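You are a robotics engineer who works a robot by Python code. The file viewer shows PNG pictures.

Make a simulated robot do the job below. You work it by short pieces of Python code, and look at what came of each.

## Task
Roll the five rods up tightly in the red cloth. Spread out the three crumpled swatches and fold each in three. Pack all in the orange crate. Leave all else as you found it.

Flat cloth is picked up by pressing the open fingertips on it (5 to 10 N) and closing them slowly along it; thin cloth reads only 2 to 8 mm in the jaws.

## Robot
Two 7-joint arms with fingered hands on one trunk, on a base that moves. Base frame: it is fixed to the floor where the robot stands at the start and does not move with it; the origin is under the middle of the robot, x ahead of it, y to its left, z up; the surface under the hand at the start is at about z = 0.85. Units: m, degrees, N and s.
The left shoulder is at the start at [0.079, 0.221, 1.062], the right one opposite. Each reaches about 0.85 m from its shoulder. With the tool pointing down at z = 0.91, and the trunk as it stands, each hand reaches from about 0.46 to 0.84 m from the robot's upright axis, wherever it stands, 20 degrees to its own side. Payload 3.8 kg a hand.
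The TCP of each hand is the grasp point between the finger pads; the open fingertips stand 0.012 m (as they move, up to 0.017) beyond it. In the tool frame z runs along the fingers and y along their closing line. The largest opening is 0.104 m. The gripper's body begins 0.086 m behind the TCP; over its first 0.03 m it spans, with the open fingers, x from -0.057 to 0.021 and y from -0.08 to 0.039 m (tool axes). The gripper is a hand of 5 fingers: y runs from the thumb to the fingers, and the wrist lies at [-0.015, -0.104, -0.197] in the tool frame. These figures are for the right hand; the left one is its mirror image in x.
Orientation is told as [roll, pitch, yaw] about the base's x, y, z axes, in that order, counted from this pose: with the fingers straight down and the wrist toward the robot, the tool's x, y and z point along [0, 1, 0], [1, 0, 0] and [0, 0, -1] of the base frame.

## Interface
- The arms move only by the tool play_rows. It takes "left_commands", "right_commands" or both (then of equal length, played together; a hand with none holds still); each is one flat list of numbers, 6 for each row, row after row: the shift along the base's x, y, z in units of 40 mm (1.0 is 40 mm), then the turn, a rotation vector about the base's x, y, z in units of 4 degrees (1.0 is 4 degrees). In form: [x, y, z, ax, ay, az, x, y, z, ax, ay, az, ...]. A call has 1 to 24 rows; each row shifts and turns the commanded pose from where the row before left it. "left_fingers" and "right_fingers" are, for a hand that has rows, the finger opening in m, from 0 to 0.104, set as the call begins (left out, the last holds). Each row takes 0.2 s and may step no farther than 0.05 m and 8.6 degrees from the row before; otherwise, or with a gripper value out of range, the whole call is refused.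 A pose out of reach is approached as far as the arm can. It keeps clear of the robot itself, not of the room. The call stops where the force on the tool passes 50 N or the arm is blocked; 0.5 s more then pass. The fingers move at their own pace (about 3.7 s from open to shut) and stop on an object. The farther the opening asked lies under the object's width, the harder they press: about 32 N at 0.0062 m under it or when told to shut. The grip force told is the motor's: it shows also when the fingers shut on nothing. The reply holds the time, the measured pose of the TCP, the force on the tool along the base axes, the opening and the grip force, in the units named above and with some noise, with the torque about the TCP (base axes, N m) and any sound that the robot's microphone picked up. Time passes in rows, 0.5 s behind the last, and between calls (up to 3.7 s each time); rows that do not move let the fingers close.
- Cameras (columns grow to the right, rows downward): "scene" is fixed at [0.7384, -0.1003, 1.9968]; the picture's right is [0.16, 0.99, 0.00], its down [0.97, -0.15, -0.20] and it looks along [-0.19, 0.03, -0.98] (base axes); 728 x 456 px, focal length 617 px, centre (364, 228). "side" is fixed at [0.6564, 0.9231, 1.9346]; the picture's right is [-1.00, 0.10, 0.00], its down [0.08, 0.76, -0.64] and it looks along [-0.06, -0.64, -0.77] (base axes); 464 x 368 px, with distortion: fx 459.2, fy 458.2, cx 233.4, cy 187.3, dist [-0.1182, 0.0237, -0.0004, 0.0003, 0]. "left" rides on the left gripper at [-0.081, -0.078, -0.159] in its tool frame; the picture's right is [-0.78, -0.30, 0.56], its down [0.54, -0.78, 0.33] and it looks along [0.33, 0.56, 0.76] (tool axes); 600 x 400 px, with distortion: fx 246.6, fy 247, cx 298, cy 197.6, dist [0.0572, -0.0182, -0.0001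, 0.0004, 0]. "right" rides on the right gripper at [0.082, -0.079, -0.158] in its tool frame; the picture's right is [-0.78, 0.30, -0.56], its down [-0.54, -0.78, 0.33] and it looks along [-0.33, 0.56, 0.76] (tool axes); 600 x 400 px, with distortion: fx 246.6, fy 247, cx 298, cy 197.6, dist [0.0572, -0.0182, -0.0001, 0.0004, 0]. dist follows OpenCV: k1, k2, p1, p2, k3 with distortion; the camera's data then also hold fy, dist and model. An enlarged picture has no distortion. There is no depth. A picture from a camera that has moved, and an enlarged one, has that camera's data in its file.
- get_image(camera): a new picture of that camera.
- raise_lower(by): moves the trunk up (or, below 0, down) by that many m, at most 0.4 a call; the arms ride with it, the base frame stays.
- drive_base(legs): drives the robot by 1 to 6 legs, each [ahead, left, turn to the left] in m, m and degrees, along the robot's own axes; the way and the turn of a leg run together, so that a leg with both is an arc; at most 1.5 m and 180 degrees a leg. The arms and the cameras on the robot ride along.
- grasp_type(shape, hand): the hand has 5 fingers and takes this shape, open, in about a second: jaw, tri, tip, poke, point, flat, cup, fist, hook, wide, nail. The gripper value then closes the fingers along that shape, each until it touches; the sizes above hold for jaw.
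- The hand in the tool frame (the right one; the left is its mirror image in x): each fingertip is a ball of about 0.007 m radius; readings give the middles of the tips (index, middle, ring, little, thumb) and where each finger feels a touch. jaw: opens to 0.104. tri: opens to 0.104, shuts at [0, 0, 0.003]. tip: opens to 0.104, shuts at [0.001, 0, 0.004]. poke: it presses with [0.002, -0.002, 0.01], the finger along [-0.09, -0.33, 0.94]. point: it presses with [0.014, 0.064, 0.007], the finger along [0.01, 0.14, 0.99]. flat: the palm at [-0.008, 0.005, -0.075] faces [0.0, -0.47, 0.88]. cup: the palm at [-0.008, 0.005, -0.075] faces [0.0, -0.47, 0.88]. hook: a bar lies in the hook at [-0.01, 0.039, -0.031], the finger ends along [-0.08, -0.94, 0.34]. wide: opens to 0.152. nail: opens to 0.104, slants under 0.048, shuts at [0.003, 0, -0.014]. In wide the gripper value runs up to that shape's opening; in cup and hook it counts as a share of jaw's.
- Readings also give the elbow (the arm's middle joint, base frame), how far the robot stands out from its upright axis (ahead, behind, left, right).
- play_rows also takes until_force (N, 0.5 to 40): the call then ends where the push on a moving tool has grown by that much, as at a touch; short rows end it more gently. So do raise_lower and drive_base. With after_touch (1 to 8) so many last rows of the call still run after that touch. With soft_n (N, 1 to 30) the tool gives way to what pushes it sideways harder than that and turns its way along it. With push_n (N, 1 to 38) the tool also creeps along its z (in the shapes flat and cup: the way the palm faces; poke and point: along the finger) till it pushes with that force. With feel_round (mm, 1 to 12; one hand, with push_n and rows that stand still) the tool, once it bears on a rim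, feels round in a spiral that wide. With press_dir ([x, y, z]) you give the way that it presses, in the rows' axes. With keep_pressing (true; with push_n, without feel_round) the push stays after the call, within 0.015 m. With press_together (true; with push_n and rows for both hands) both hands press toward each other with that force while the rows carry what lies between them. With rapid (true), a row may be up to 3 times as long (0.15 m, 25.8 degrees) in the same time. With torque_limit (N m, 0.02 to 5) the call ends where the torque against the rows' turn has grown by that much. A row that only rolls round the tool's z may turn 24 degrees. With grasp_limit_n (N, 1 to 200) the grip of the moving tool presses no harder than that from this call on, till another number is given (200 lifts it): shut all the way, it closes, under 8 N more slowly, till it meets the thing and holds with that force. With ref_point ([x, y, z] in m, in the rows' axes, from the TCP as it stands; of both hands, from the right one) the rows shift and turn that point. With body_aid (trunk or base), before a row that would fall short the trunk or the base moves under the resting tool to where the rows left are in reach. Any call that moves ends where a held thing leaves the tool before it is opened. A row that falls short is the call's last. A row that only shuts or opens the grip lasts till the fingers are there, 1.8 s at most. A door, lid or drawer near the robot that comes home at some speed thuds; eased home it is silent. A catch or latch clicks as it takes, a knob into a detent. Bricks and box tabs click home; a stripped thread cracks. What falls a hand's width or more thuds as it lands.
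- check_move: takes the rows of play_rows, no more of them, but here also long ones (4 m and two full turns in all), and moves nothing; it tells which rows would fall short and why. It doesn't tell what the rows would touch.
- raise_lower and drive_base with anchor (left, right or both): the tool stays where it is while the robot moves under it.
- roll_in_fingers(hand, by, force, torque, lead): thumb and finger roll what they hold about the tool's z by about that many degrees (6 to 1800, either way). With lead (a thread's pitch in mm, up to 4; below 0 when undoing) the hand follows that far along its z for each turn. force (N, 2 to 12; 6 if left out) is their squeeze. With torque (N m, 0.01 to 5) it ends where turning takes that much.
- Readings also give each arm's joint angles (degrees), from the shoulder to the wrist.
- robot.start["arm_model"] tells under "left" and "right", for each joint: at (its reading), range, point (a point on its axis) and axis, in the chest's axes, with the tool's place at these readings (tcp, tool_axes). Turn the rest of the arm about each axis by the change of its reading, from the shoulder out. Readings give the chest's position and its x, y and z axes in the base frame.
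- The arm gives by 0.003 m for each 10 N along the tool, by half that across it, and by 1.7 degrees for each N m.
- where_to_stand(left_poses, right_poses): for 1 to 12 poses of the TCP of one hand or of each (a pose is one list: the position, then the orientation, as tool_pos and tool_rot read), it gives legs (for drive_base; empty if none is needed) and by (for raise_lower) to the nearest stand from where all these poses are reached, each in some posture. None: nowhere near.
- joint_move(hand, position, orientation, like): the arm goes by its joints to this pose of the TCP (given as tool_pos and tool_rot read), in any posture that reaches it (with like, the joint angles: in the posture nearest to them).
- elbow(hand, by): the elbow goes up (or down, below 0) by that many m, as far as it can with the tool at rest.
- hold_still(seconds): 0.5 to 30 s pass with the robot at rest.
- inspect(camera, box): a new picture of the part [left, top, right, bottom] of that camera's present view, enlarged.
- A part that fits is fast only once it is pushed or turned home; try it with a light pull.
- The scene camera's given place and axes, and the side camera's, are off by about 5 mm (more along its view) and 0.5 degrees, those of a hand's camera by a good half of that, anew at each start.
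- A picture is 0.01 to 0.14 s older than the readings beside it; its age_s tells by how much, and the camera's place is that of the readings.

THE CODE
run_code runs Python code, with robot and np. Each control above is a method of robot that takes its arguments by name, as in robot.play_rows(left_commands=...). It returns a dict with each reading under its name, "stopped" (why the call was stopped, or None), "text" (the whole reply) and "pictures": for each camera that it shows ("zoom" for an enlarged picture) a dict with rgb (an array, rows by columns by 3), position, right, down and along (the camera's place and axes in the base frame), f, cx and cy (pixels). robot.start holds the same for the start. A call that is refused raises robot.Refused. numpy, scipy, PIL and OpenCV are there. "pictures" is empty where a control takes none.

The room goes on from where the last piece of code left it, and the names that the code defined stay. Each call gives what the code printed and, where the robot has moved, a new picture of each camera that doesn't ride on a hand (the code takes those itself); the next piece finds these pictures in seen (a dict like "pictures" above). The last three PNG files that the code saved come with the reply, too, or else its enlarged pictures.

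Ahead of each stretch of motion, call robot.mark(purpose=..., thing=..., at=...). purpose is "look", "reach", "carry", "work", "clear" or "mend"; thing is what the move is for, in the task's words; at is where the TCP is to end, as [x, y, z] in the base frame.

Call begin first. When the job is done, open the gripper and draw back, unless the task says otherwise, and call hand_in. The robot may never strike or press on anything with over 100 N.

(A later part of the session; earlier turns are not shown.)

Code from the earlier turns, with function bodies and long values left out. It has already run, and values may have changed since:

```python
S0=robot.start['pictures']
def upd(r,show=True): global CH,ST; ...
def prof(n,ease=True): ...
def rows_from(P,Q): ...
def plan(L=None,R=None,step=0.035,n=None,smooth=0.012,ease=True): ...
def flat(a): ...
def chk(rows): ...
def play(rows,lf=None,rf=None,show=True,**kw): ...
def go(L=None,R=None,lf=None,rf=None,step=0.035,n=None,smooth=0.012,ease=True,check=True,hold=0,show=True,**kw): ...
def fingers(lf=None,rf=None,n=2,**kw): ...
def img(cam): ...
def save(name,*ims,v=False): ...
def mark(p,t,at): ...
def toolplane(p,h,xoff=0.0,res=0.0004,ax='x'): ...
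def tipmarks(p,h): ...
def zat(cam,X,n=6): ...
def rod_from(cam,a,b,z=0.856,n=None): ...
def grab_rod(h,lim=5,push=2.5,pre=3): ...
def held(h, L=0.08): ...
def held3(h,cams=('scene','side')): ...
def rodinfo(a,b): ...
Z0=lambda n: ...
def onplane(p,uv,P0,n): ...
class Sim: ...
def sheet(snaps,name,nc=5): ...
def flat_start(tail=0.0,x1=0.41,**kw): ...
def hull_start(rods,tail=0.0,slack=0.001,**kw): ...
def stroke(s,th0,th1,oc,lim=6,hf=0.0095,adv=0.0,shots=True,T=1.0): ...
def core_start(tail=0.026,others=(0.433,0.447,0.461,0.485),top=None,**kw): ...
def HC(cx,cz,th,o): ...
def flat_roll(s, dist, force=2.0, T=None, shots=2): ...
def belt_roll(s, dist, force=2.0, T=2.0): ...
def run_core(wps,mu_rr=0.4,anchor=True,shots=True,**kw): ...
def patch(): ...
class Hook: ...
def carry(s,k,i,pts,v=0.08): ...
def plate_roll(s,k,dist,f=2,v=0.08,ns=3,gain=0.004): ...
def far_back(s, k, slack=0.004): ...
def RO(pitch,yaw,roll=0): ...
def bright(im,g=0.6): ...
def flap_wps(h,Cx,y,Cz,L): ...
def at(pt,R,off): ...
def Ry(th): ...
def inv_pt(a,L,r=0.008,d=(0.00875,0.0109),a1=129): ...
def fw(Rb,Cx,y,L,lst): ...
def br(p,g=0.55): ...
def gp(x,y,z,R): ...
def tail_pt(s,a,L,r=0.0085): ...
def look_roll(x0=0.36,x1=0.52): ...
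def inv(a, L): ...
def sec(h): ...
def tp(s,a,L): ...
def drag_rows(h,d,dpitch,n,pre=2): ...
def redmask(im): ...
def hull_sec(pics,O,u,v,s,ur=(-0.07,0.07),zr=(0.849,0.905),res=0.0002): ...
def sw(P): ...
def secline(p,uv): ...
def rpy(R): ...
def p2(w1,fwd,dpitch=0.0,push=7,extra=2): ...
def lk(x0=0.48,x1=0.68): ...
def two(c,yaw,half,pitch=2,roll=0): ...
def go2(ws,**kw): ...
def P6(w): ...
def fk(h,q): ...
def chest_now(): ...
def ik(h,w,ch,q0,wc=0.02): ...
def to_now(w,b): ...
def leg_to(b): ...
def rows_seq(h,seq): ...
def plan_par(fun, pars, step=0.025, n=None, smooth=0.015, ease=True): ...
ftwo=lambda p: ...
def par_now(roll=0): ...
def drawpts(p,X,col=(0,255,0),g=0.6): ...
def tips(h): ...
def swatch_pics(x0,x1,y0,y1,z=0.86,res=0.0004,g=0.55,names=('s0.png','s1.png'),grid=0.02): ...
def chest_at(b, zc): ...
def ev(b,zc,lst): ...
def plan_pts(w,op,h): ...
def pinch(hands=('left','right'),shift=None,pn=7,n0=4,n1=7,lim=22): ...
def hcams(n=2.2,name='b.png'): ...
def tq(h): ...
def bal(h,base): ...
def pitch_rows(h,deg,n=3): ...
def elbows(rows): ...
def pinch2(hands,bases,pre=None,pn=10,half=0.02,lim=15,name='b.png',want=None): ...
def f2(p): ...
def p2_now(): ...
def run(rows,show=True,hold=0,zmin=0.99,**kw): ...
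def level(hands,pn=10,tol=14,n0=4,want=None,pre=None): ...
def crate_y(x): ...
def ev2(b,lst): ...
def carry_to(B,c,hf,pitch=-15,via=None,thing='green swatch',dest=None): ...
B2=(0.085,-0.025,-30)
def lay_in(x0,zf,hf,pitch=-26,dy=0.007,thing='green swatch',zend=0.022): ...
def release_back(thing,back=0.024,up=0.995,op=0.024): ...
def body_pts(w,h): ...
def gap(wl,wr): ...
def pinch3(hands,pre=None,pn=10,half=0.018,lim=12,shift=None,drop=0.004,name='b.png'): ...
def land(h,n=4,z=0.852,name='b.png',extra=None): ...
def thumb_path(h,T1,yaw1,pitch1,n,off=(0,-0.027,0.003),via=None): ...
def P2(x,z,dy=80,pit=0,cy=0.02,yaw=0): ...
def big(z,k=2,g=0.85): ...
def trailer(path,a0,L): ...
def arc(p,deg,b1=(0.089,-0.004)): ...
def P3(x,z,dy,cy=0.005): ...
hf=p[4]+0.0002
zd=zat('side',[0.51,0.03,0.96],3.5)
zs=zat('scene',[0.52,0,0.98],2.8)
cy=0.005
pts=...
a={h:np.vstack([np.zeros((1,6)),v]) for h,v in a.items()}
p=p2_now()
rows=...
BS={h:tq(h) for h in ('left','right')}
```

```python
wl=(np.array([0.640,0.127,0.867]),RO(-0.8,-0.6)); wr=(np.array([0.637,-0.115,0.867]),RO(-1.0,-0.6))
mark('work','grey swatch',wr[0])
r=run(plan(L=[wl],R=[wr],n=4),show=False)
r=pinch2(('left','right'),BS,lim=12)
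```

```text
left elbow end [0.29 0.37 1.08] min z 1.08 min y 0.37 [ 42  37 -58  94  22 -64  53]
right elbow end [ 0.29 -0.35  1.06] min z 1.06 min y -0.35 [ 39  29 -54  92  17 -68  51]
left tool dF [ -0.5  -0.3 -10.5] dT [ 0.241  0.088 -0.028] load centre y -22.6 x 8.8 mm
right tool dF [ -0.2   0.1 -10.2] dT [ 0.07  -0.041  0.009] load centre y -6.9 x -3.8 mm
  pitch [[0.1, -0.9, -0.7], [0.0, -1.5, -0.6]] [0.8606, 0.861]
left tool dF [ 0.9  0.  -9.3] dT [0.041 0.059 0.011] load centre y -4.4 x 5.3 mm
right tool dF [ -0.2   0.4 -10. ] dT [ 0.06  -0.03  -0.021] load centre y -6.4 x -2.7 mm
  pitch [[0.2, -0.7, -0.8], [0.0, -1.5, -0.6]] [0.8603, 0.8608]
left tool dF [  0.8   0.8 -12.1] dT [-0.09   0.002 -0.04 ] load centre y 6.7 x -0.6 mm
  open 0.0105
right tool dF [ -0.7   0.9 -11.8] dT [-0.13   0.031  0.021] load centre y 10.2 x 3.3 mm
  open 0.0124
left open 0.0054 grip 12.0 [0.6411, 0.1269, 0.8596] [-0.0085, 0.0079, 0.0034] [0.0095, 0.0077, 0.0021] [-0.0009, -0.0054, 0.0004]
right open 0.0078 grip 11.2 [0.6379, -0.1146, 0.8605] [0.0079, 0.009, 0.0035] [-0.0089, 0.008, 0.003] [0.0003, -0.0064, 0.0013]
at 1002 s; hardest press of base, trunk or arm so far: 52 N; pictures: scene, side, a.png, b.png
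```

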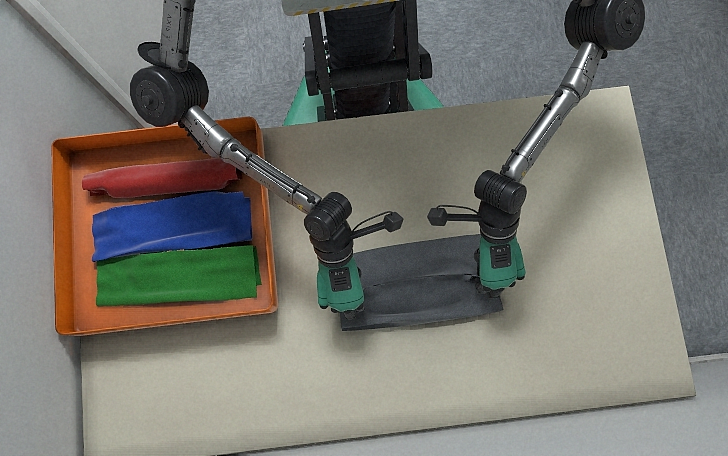

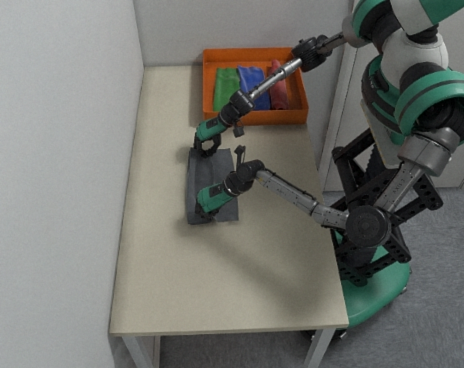

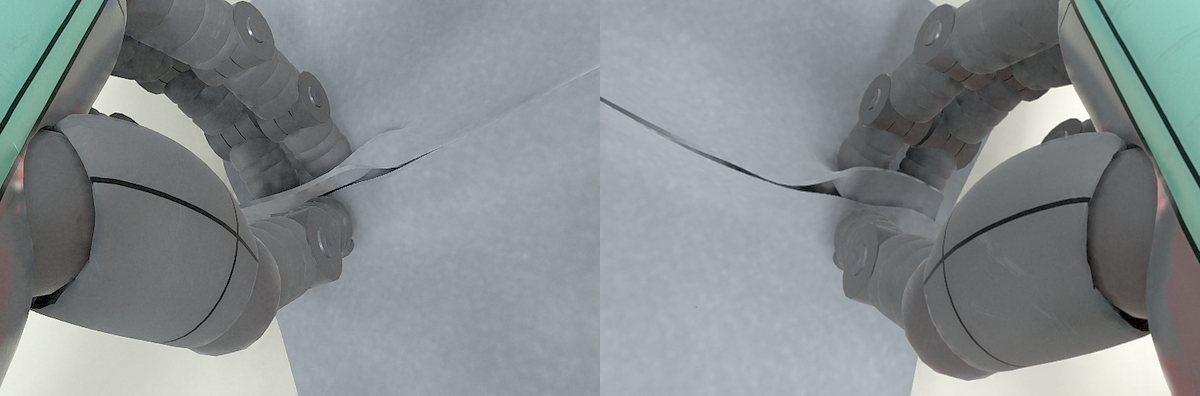

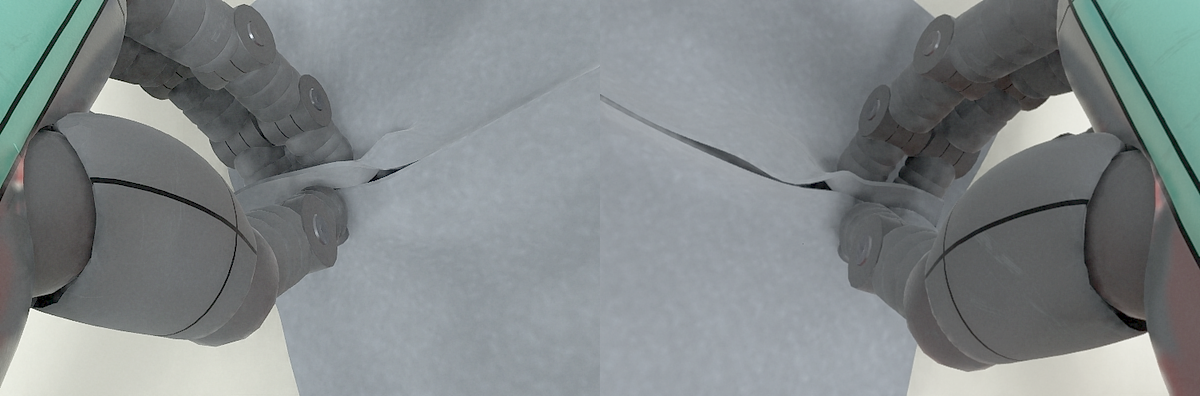

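```python
p=p2_now(); hf=p[4]+0.0002; print(p)
pts=[p,[0.639,0.006,0.90,-0.5,hf,-3,0,0,0],[0.636,0.003,0.975,0,hf,-12,0,0,0]]
rows=plan_par(f2,pts,step=0.016,smooth=0.01)
mark('work','grey swatch',f2(pts[-1])[1][0])
r=run(rows,zmin=0.97)
hcams(1.3)
save('c.png',br(zat('side',[0.64,0.04,0.93],4)['rgb']),br(zat('scene',[0.64,0.0,0.95],2.8)['rgb']))
```

```text
[ 0.6395  0.0062  0.86   -0.7592  0.1208 -1.2     0.0592  0.1592 -0.0009]
left elbow end [0.28 0.39 1.1 ] min z 1.09 min y 0.37 [ 43  42 -53 111  17 -72  58]
right elbow end [ 0.28 -0.38  1.08] min z 1.07 min y -0.38 [ 41  35 -51 108  14 -74  54]
t=1004.5 stopped=None base [0.096, -0.0052, -0.8]
  l [0.6355, 0.1246, 0.972] [-0.1, -11.5, 0.2] F [0.1, 0.5, -0.1] open 0.0043 grip 12.4 elb [0.29 0.39 1.1 ]
  r [0.6355, -0.1188, 0.9709] [0.0, -11.5, -0.2] F [-0.8, -0.5, -0.2] open 0.0073 grip 11.4 elb [ 0.28 -0.38  1.08]
  > left joints allow a turn about the tool's z of: [210.0, -70.0]
  > right joints allow a turn about the tool's z of: [70.0, -210.0]
  > hardest press of base, trunk or arm so far: 52 N
  > stops so far: 1
at 1005 s; hardest press of base, trunk or arm so far: 52 N; pictures: scene, side, b.png, c.png
```

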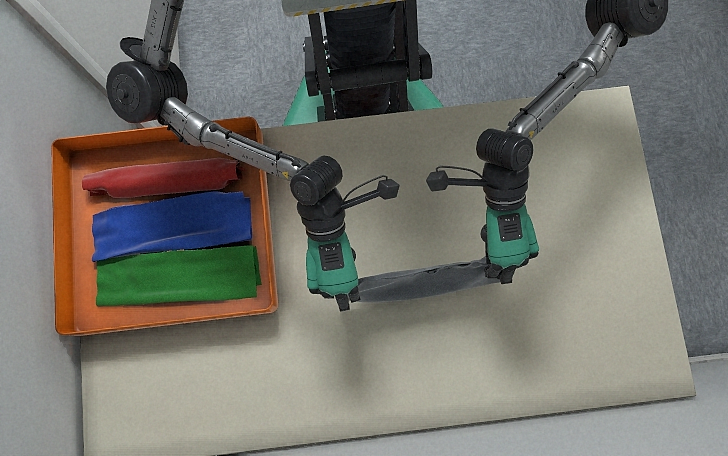

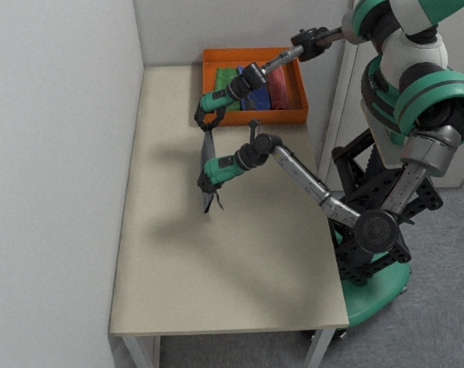

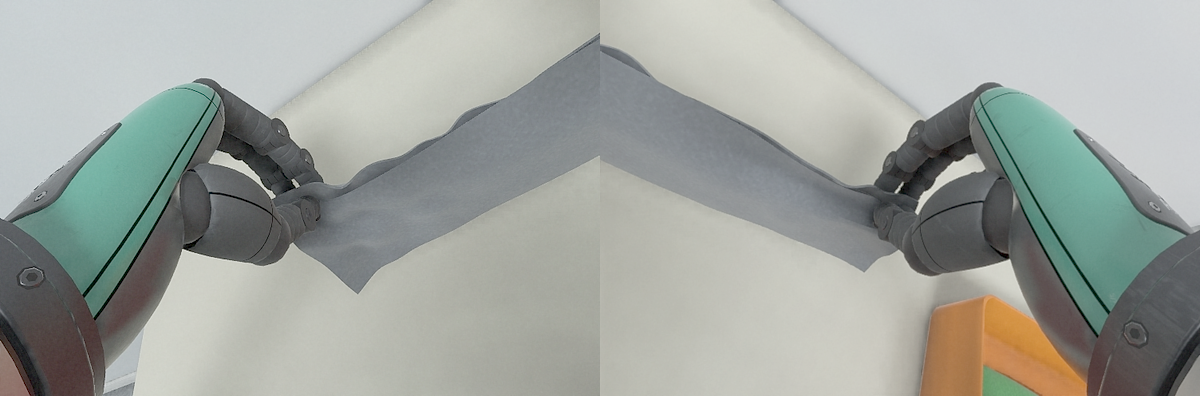

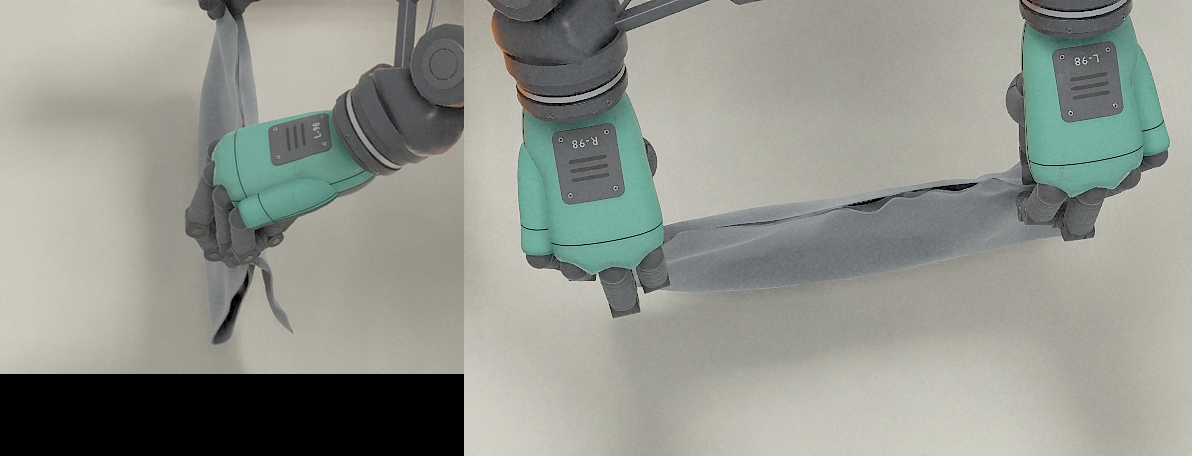

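```python
p=p2_now()
pts=[p,[0.64,0.003,0.948,0,hf,-28,0,0,0]]
rows=plan_par(f2,pts,step=0.016)
r=run(rows,zmin=0.97,hold=1)
hcams(1.3)
save('c.png',br(zat('side',[0.63,0.08,0.90],5)['rgb']),br(zat('scene',[0.64,0.0,0.92],2.8)['rgb']))
```

```text
left elbow end [0.25 0.4  1.08] min z 1.08 min y 0.40 [ 33  44 -56 112 -10 -60  72]
right elbow end [ 0.25 -0.39  1.06] min z 1.06 min y -0.39 [ 32  37 -55 110 -12 -61  67]
t=1006.8 stopped=None base [0.096, -0.0052, -0.8]
  l [0.64, 0.1237, 0.9479] [-0.1, -27.9, -0.1] F [-0.2, 0.9, 0.5] open 0.0043 grip 11.8 elb [0.25 0.4  1.08]
  r [0.64, -0.1177, 0.9476] [-0.1, -27.9, 0.1] F [-1.7, -1.1, 0.1] open 0.0072 grip 12.0 elb [ 0.25 -0.39  1.06]
  > left joints allow a turn about the tool's z of: [60.0, -130.0]
  > right joints allow a turn about the tool's z of: [130.0, -70.0]
  > hardest press of base, trunk or arm so far: 52 N
  > stops so far: 1
at 1007 s; hardest press of base, trunk or arm so far: 52 N; pictures: scene, side, b.png, c.png
```

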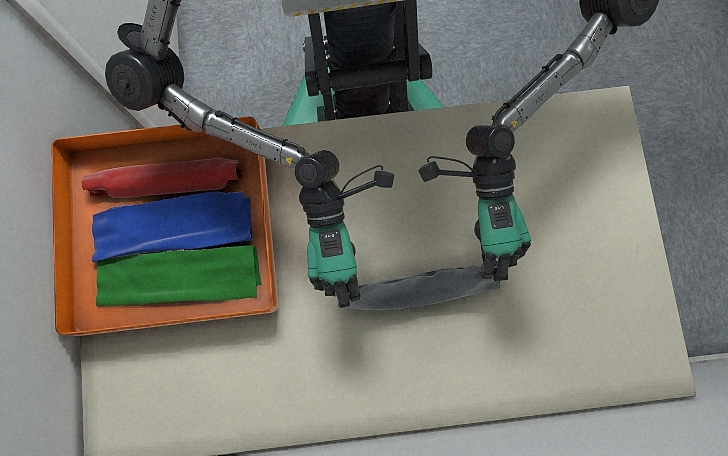

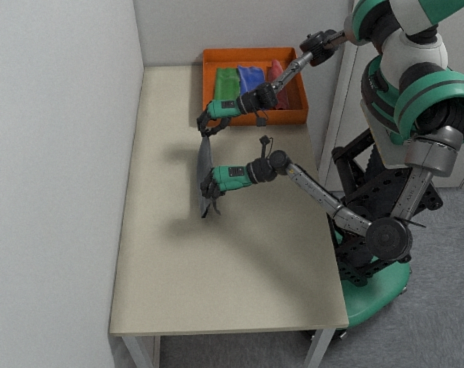

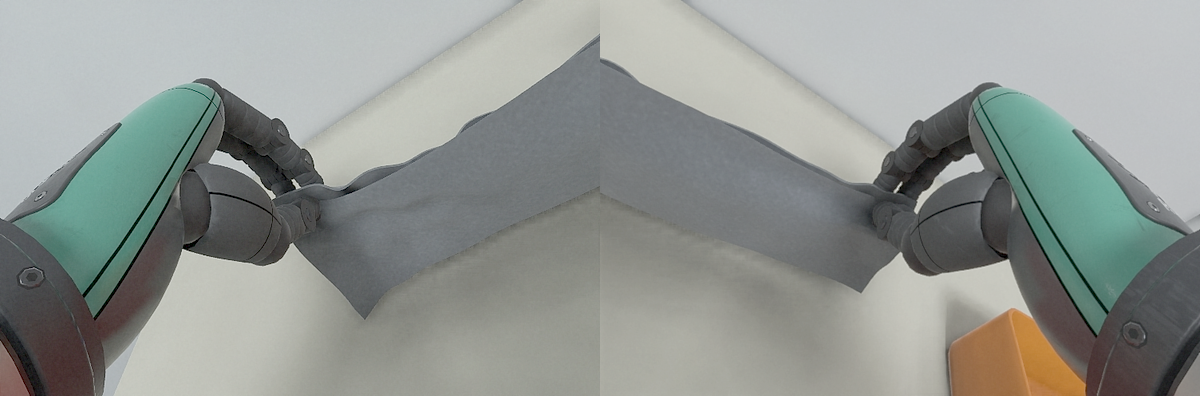

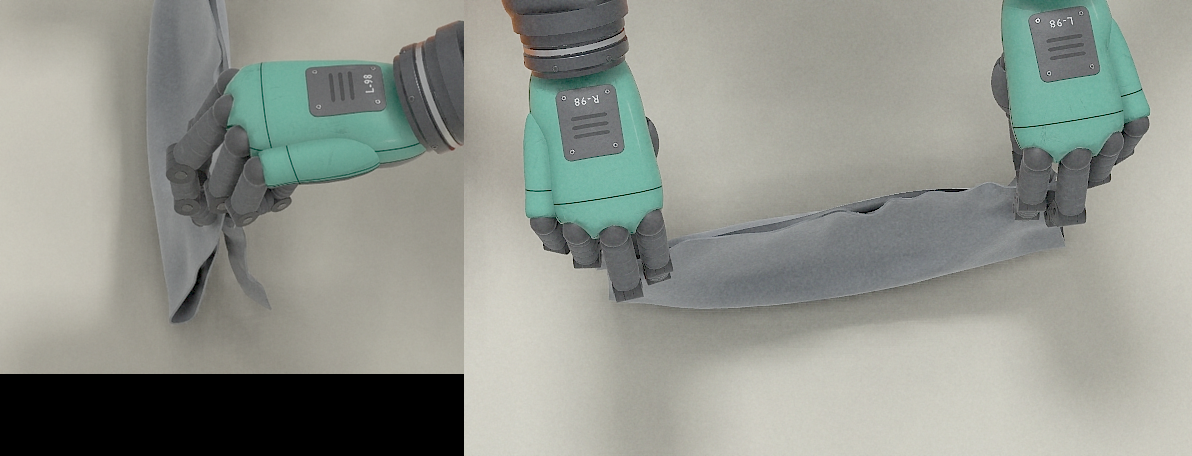

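```python
p=p2_now()
pts=[p,[0.627,0.003,0.936,0,hf,-28,0,0,0],[0.583,0.003,0.925,0,hf,-28,0,0,0],[0.54,0.003,0.893,0,hf,-28,0,0,0],[0.52,0.003,0.872,0,hf,-28,0,0,0]]
rows=plan_par(f2,pts,step=0.016,smooth=0.005)
mark('work','grey swatch',f2(pts[-1])[1][0])
r=run(rows,zmin=0.96,hold=2)
hcams(1.3)
swatch_pics(0.44,0.70,-0.19,0.19,res=0.0005,z=0.855,grid=0.02,g=0.7)
```

```text
left elbow end [0.18 0.42 1.07] min z 1.07 min y 0.41 [ 15  50 -62 122 -32 -63  86]
right elbow end [ 0.17 -0.41  1.05] min z 1.05 min y -0.41 [ 14  44 -60 120 -33 -63  81]
t=1009.8 stopped=None base [0.096, -0.0052, -0.8]
  l [0.52, 0.1238, 0.8723] [0.4, -28.1, -0.3] F [-0.1, 1.0, 0.6] open 0.0043 grip 11.9 elb [0.18 0.42 1.07]
  r [0.5196, -0.1181, 0.8722] [0.0, -27.8, 0.1] F [-1.4, -1.1, 0.6] open 0.0072 grip 11.7 elb [ 0.17 -0.41  1.05]
  > left_mean force: [-0.19, 1.2, 0.61]
  > right_mean force: [-1.39, -1.05, 0.52]
  > left joints allow a turn about the tool's z of: [90.0, -130.0]
  > right joints allow a turn about the tool's z of: [120.0, -100.0]
  > hardest press of base, trunk or arm so far: 52 N
  > stops so far: 1
at 1010 s; hardest press of base, trunk or arm so far: 52 N; pictures: scene, side, b.png, s0.png, s1.png
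```

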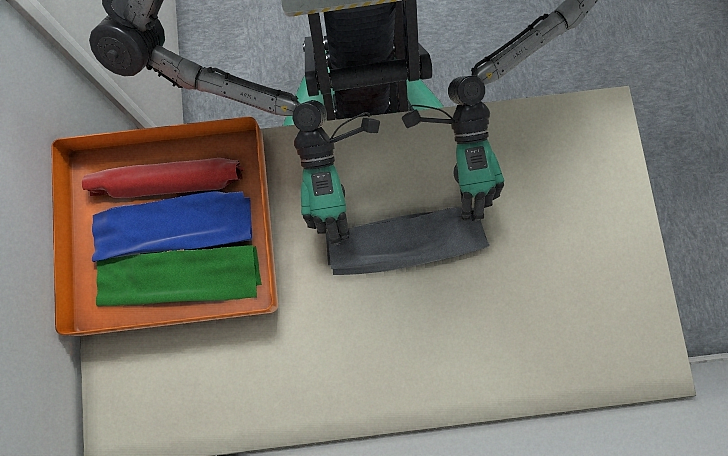

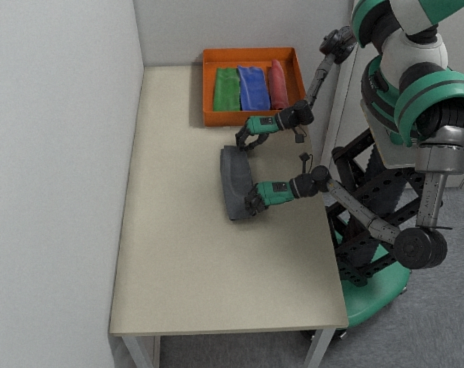

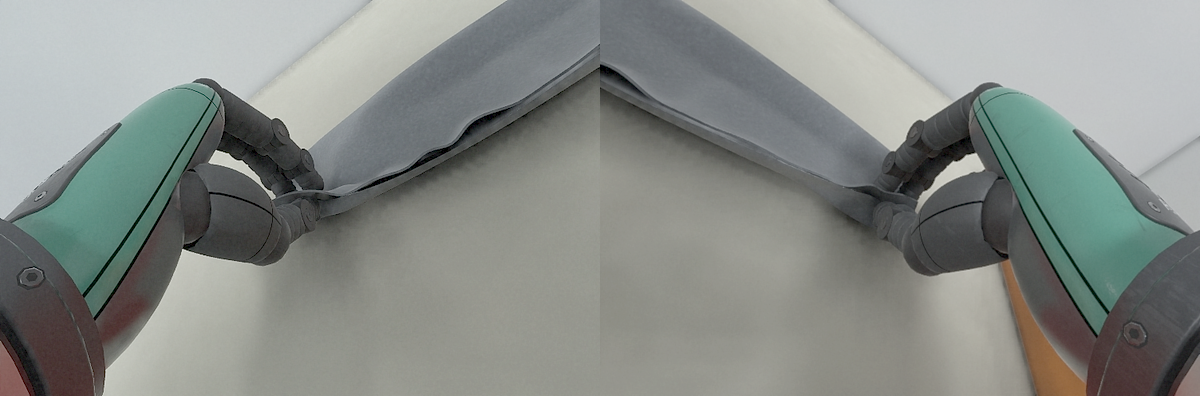

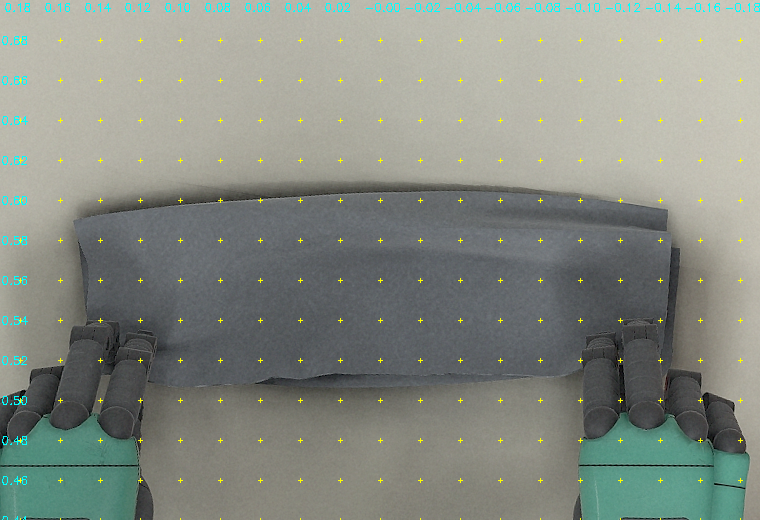

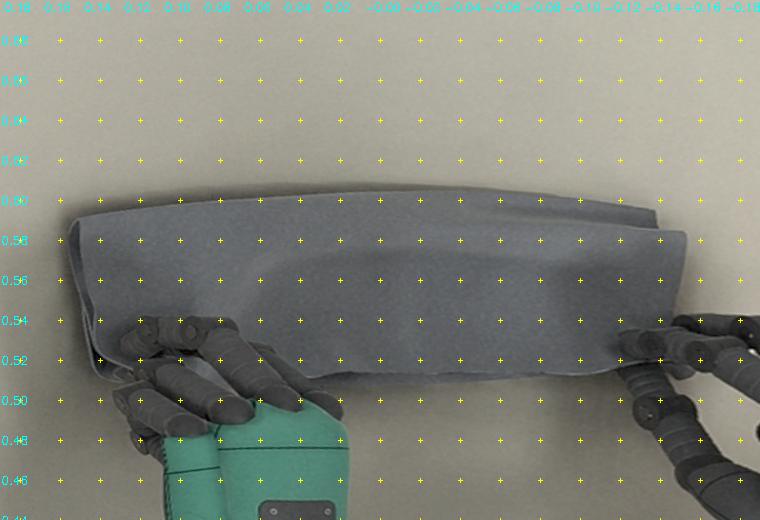

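```python
r=carry_to(B2,[0.555,-0.39,1.045],hf,pitch=-17,via=[[0.565,0.0,0.94,0,hf,-22,0,0,0],[0.60,-0.03,1.035,8,hf,-18,0,0,0]],thing='grey swatch',dest=[0.50,-0.55,0.887])
hcams(1.0)
save('c.png',br(zat('side',[0.55,-0.36,0.97],4)['rgb']),br(zat('scene',[0.55,-0.40,0.95],2.6)['rgb']))
```

```text
[ 0.684 -0.095  1.045] 26.8
left elbow end [0.35 0.23 1.09] min z 1.07 min y 0.23 [  51    9  -57   98   -8 -108   73]
right elbow end [ 0.31 -0.41  1.14] min z 1.06 min y -0.43 [ 54  42 -45  85  59 -49   1]
t=1013.8 stopped=None base [0.096, -0.0051, -0.8]
  l [0.6296, 0.0138, 1.045] [-0.2, -17.1, 27.1] F [0.0, 0.9, -0.1] open 0.0043 grip 12.3 elb [0.35 0.23 1.09]
  r [0.7394, -0.2021, 1.0453] [0.0, -17.3, 26.7] F [-0.9, 0.0, -0.2] open 0.0072 grip 12.1 elb [ 0.3  -0.41  1.15]
  > left joints allow a turn about the tool's z of: [240.0, -30.0]
  > right joints allow a turn about the tool's z of: [140.0, -70.0]
  > hardest press of base, trunk or arm so far: 52 N
  > stops so far: 1
t=1015.8 stopped=None base [0.0837, -0.0249, -30.6]
  l [0.56, -0.2741, 1.0443] [-0.2, -17.0, -2.6] F [0.2, 0.3, -0.2] open 0.0043 grip 11.9 elb [0.42 0.06 1.09]
  r [0.5479, -0.5159, 1.0446] [0.0, -17.3, -3.0] F [-0.6, 0.5, 0.2] open 0.0072 grip 12.3 elb [ 0.07 -0.48  1.15]
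  > hardest press of base, trunk or arm so far: 52 N
  > stops so far: 1
at 1016 s; hardest press of base, trunk or arm so far: 52 N; pictures: scene, side, b.png, c.png
```

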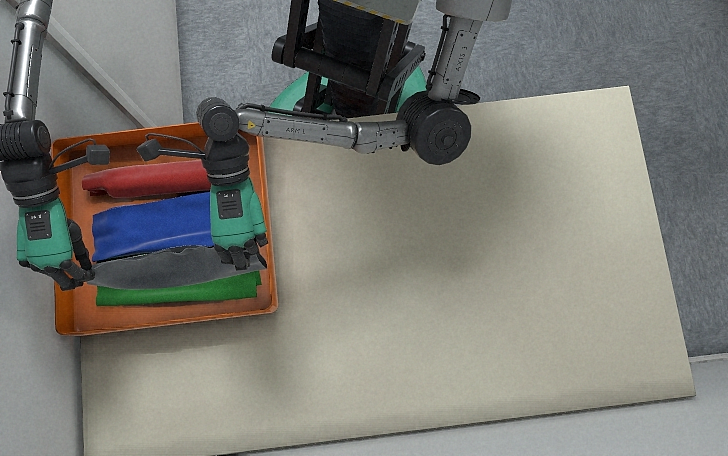

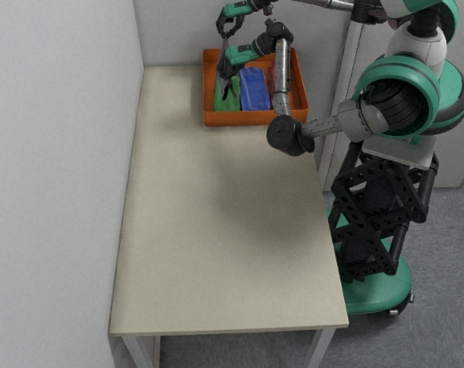

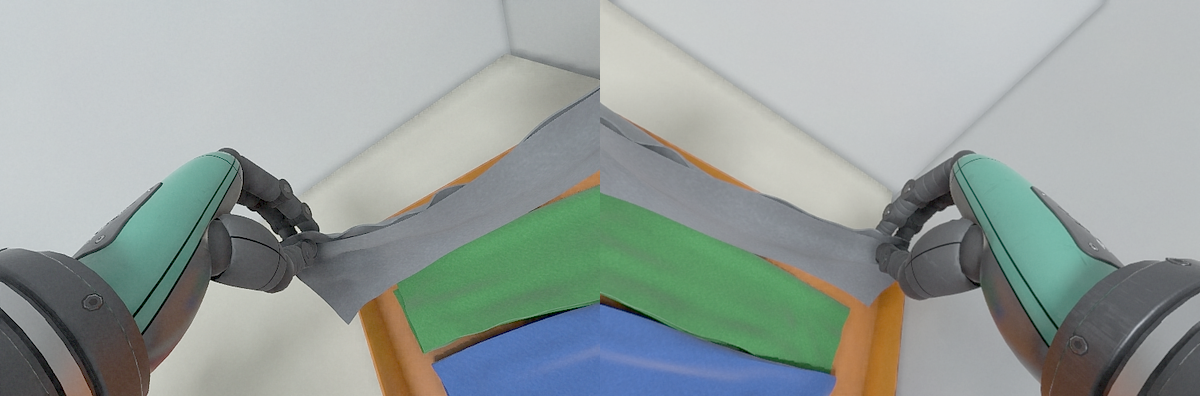

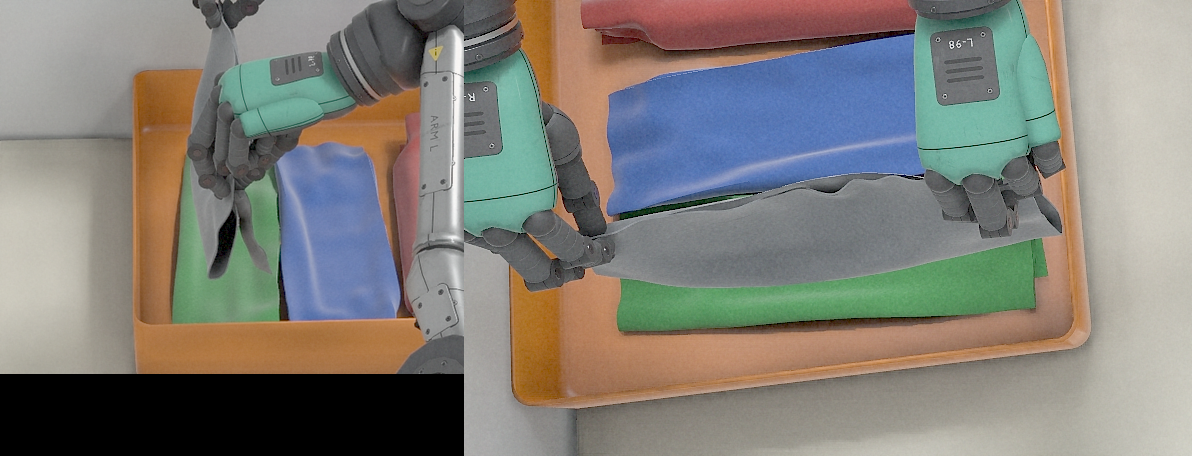

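```python
p=p2_now(); x0=0.603; zf=0.865; cyf=lambda x:crate_y(x)+0.005
def Q(x,dz,pt): return [x,cyf(x),zf+dz,-3,hf,pt,0,0,0]
pts=[p,Q(x0-0.012,0.145,-21),Q(x0,0.099,-25),Q(x0-0.012,0.086,-26),Q(x0-0.046,0.070,-26),Q(x0-0.079,0.040,-26),Q(x0-0.097,0.021,-26)]
rows=plan_par(f2,pts,step=0.017,smooth=0.005)
mark('carry','grey swatch',f2(pts[-1])[1][0])
r=run(rows,zmin=0.97)
hcams(1.3)
swatch_pics(0.30,0.68,-0.66,-0.22,res=0.0006,z=0.868,grid=0.02,g=0.7)
```

```text
left elbow end [0.37 0.05 1.04] min z 1.04 min y 0.04 [ 40   3 -73  80 -26 -96  93]
right elbow end [ 0.01 -0.46  1.09] min z 1.09 min y -0.47 [ 35  45 -44  76  79 -19 -28]
t=1019.7 stopped=None base [0.0836, -0.0249, -30.6]
  l [0.511, -0.3054, 0.8864] [0.2, -26.1, -3.1] F [0.1, 0.8, 0.0] open 0.0043 grip 12.4 elb [0.36 0.05 1.04]
  r [0.4987, -0.5474, 0.8866] [0.1, -26.0, -3.0] F [-1.1, 0.7, 1.1] open 0.0072 grip 11.8 elb [ 0.01 -0.46  1.09]
  > left joints allow a turn about the tool's z of: [220.0, -40.0]
  > right joints allow a turn about the tool's z of: [0.0, 0.0]
  > hardest press of base, trunk or arm so far: 52 N
  > stops so far: 1
at 1020 s; hardest press of base, trunk or arm so far: 52 N; pictures: scene, side, b.png, s0.png, s1.png
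```

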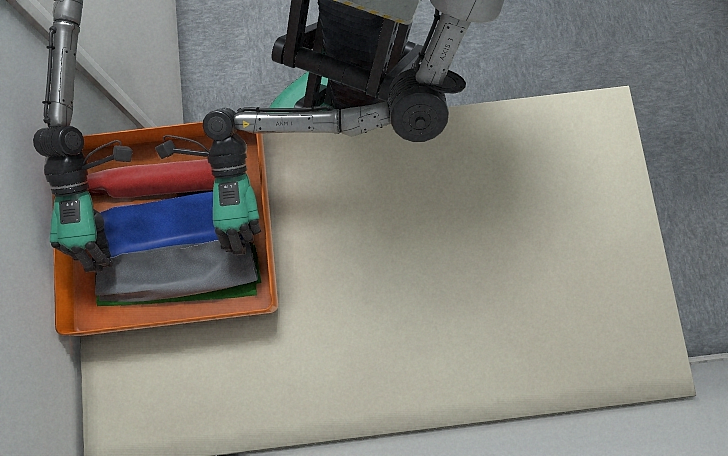

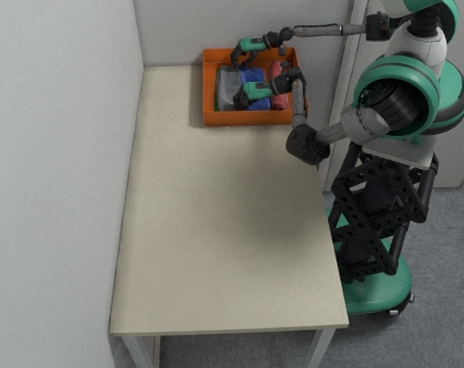

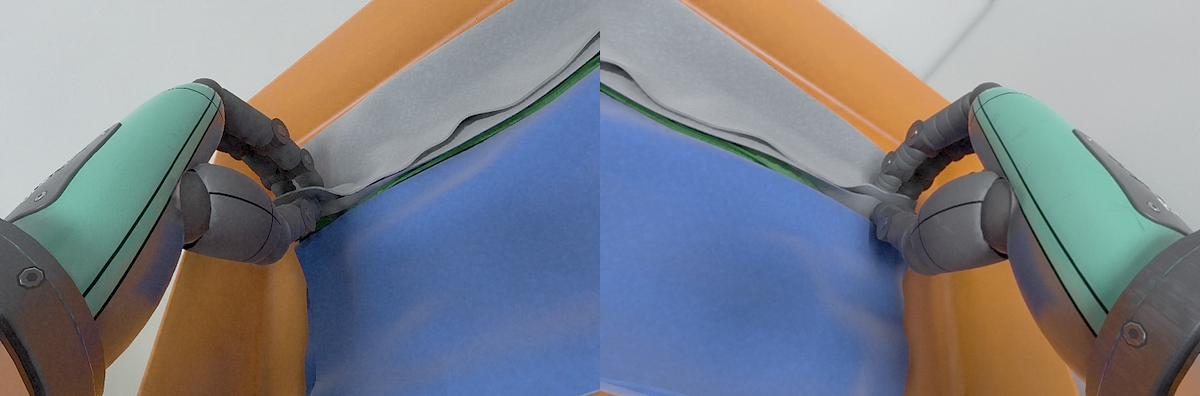

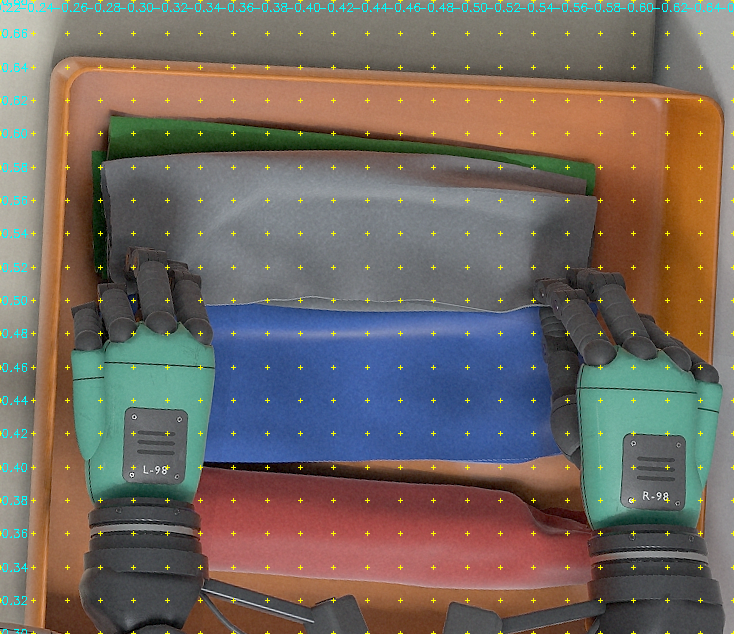

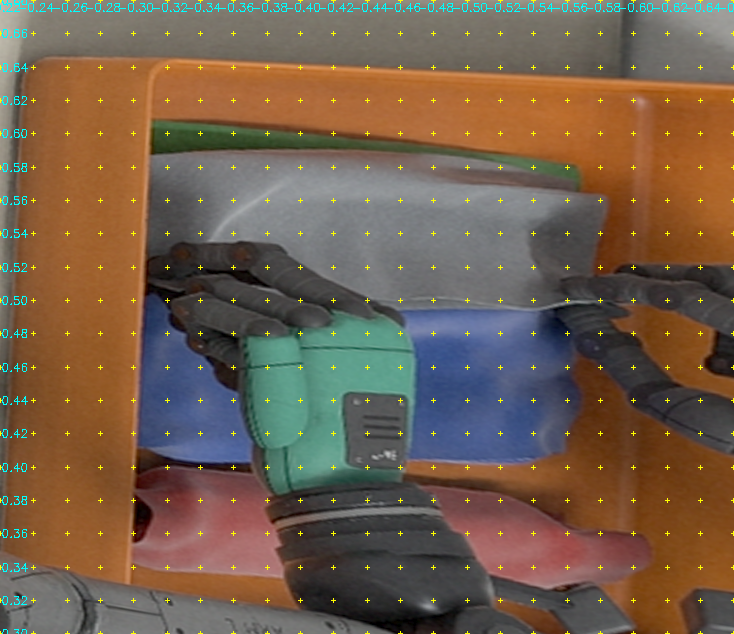

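```python
p=p2_now(); q=p.copy(); q[0]-=0.019; q[1]+=0.001; q[2]+=0.007; q[5]=-23
a=plan_par(f2,[p,q],n=5,ease=False); a={h:np.vstack([np.zeros((1,6)),v]) for h,v in a.items()}
mark('clear','grey swatch',[0.50,-0.47,1.02])
run(a,lf=0.022,rf=0.022,show=False,zmin=0.97)
p=p2_now(); q=p.copy(); q[2]+=0.05; q[5]=-18; s=q.copy(); s[2]=1.02; s[0]+=0.015; s[1]+=0.07; s[5]=-10
r=run(plan_par(f2,[p,q,s],step=0.022,smooth=0.012),zmin=0.97)
swatch_pics(0.30,0.68,-0.66,-0.22,res=0.0006,z=0.868,grid=0.02,g=0.7); hcams(1.2)
```

```text
left elbow end [0.36 0.05 1.04] min z 1.04 min y 0.05 [ 39   2 -71  83 -25 -98  90]
right elbow end [-0.01 -0.47  1.1 ] min z 1.09 min y -0.47 [ 33  48 -43  81  75 -23 -22]
left elbow end [0.38 0.08 1.04] min z 1.04 min y 0.04 [  38    9  -51  110  -14 -113   67]
right elbow end [ 0.03 -0.49  1.14] min z 1.12 min y -0.49 [ 49  47 -44  97  56 -56   9]
t=1024.4 stopped=None base [0.0836, -0.0249, -30.6]
  l [0.5074, -0.2344, 1.0199] [-0.2, -10.0, -3.2] F [0.2, 0.2, -0.3] open 0.0223 grip 0.1 elb [0.4  0.08 1.05]
  r [0.4948, -0.4762, 1.0204] [0.0, -10.2, -3.1] F [-0.6, 0.0, 0.0] open 0.0223 grip 0.1 elb [ 0.03 -0.49  1.13]
  > left joints allow a turn about the tool's z of: [260.0, 0.0]
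  > right joints allow a turn about the tool's z of: [100.0, -110.0]
  > hardest press of base, trunk or arm so far: 52 N
  > stops so far: 1
at 1024 s; hardest press of base, trunk or arm so far: 52 N; pictures: scene, side, s0.png, s1.png, b.png
```

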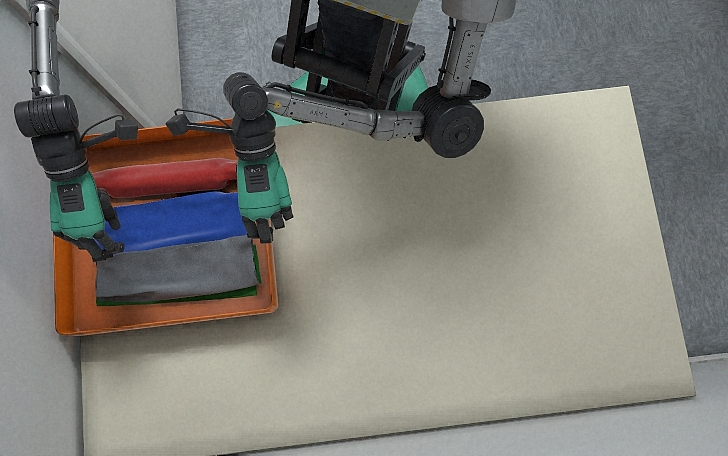

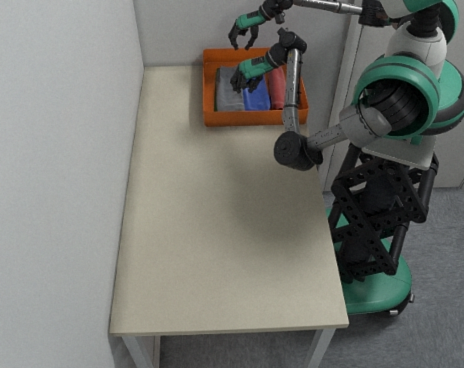

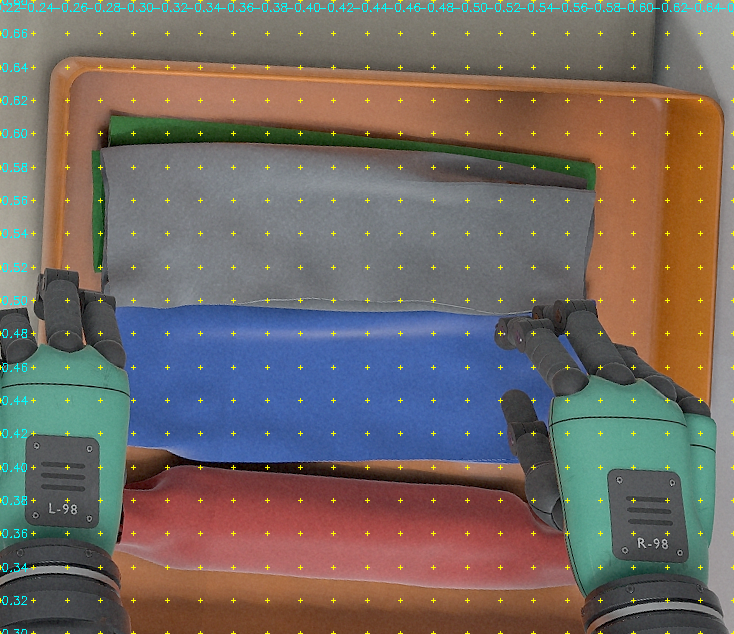

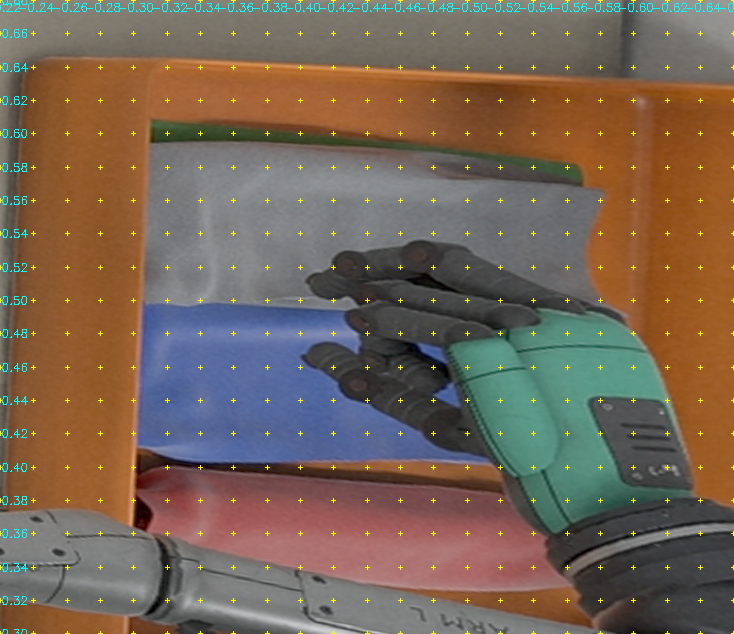

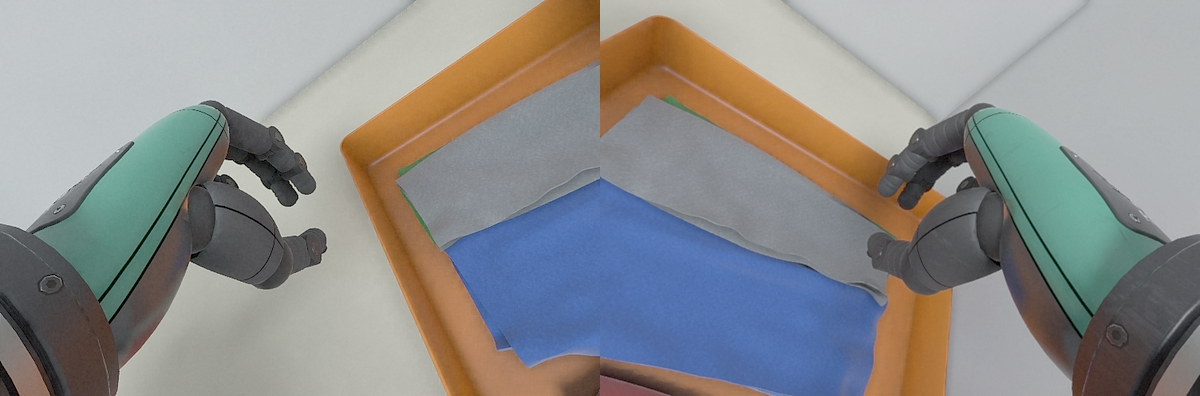

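```python
p=p2_now(); q=p.copy(); q[2]=1.06; q[1]+=0.02; q[0]+=0.01; q[5]=-6
mark('clear','orange crate',[0.60,-0.16,1.06])
r=run(plan_par(f2,[p,q],n=5),lf=0.08,rf=0.08,zmin=0.97,show=False)
r=upd(robot.drive_base(legs=[leg_to((0.01,0.03,0))]))
swatch_pics(0.26,0.68,-0.66,-0.20,res=0.0005,z=0.868,grid=0.05,g=0.7)
save('c.png',br(S0['scene']['rgb'],0.8),br(img('scene')['rgb'],0.8))
```

```text
left elbow end [0.32 0.04 1.02] min z 1.02 min y 0.04 [  29   -5  -34  114  -29 -113   44]
right elbow end [ 0.07 -0.49  1.15] min z 1.14 min y -0.49 [ 56  43 -45  97  56 -67  12]
t=1028.4 stopped=None base [0.0119, 0.0268, 0.2]
  l [0.479, 0.0875, 1.0601] [0.1, -5.8, 27.5] F [-0.2, 0.3, 0.2] open 0.0803 grip 0.0 elb [0.19 0.22 1.02]
  r [0.5911, -0.1266, 1.0604] [0.0, -5.9, 27.5] F [0.0, -0.4, -0.6] open 0.0808 grip 0.0 elb [ 0.23 -0.38  1.15]
  > hardest press of base, trunk or arm so far: 52 N
  > stops so far: 1
at 1028 s; hardest press of base, trunk or arm so far: 52 N; pictures: scene, side, s0.png, s1.png, c.png
```

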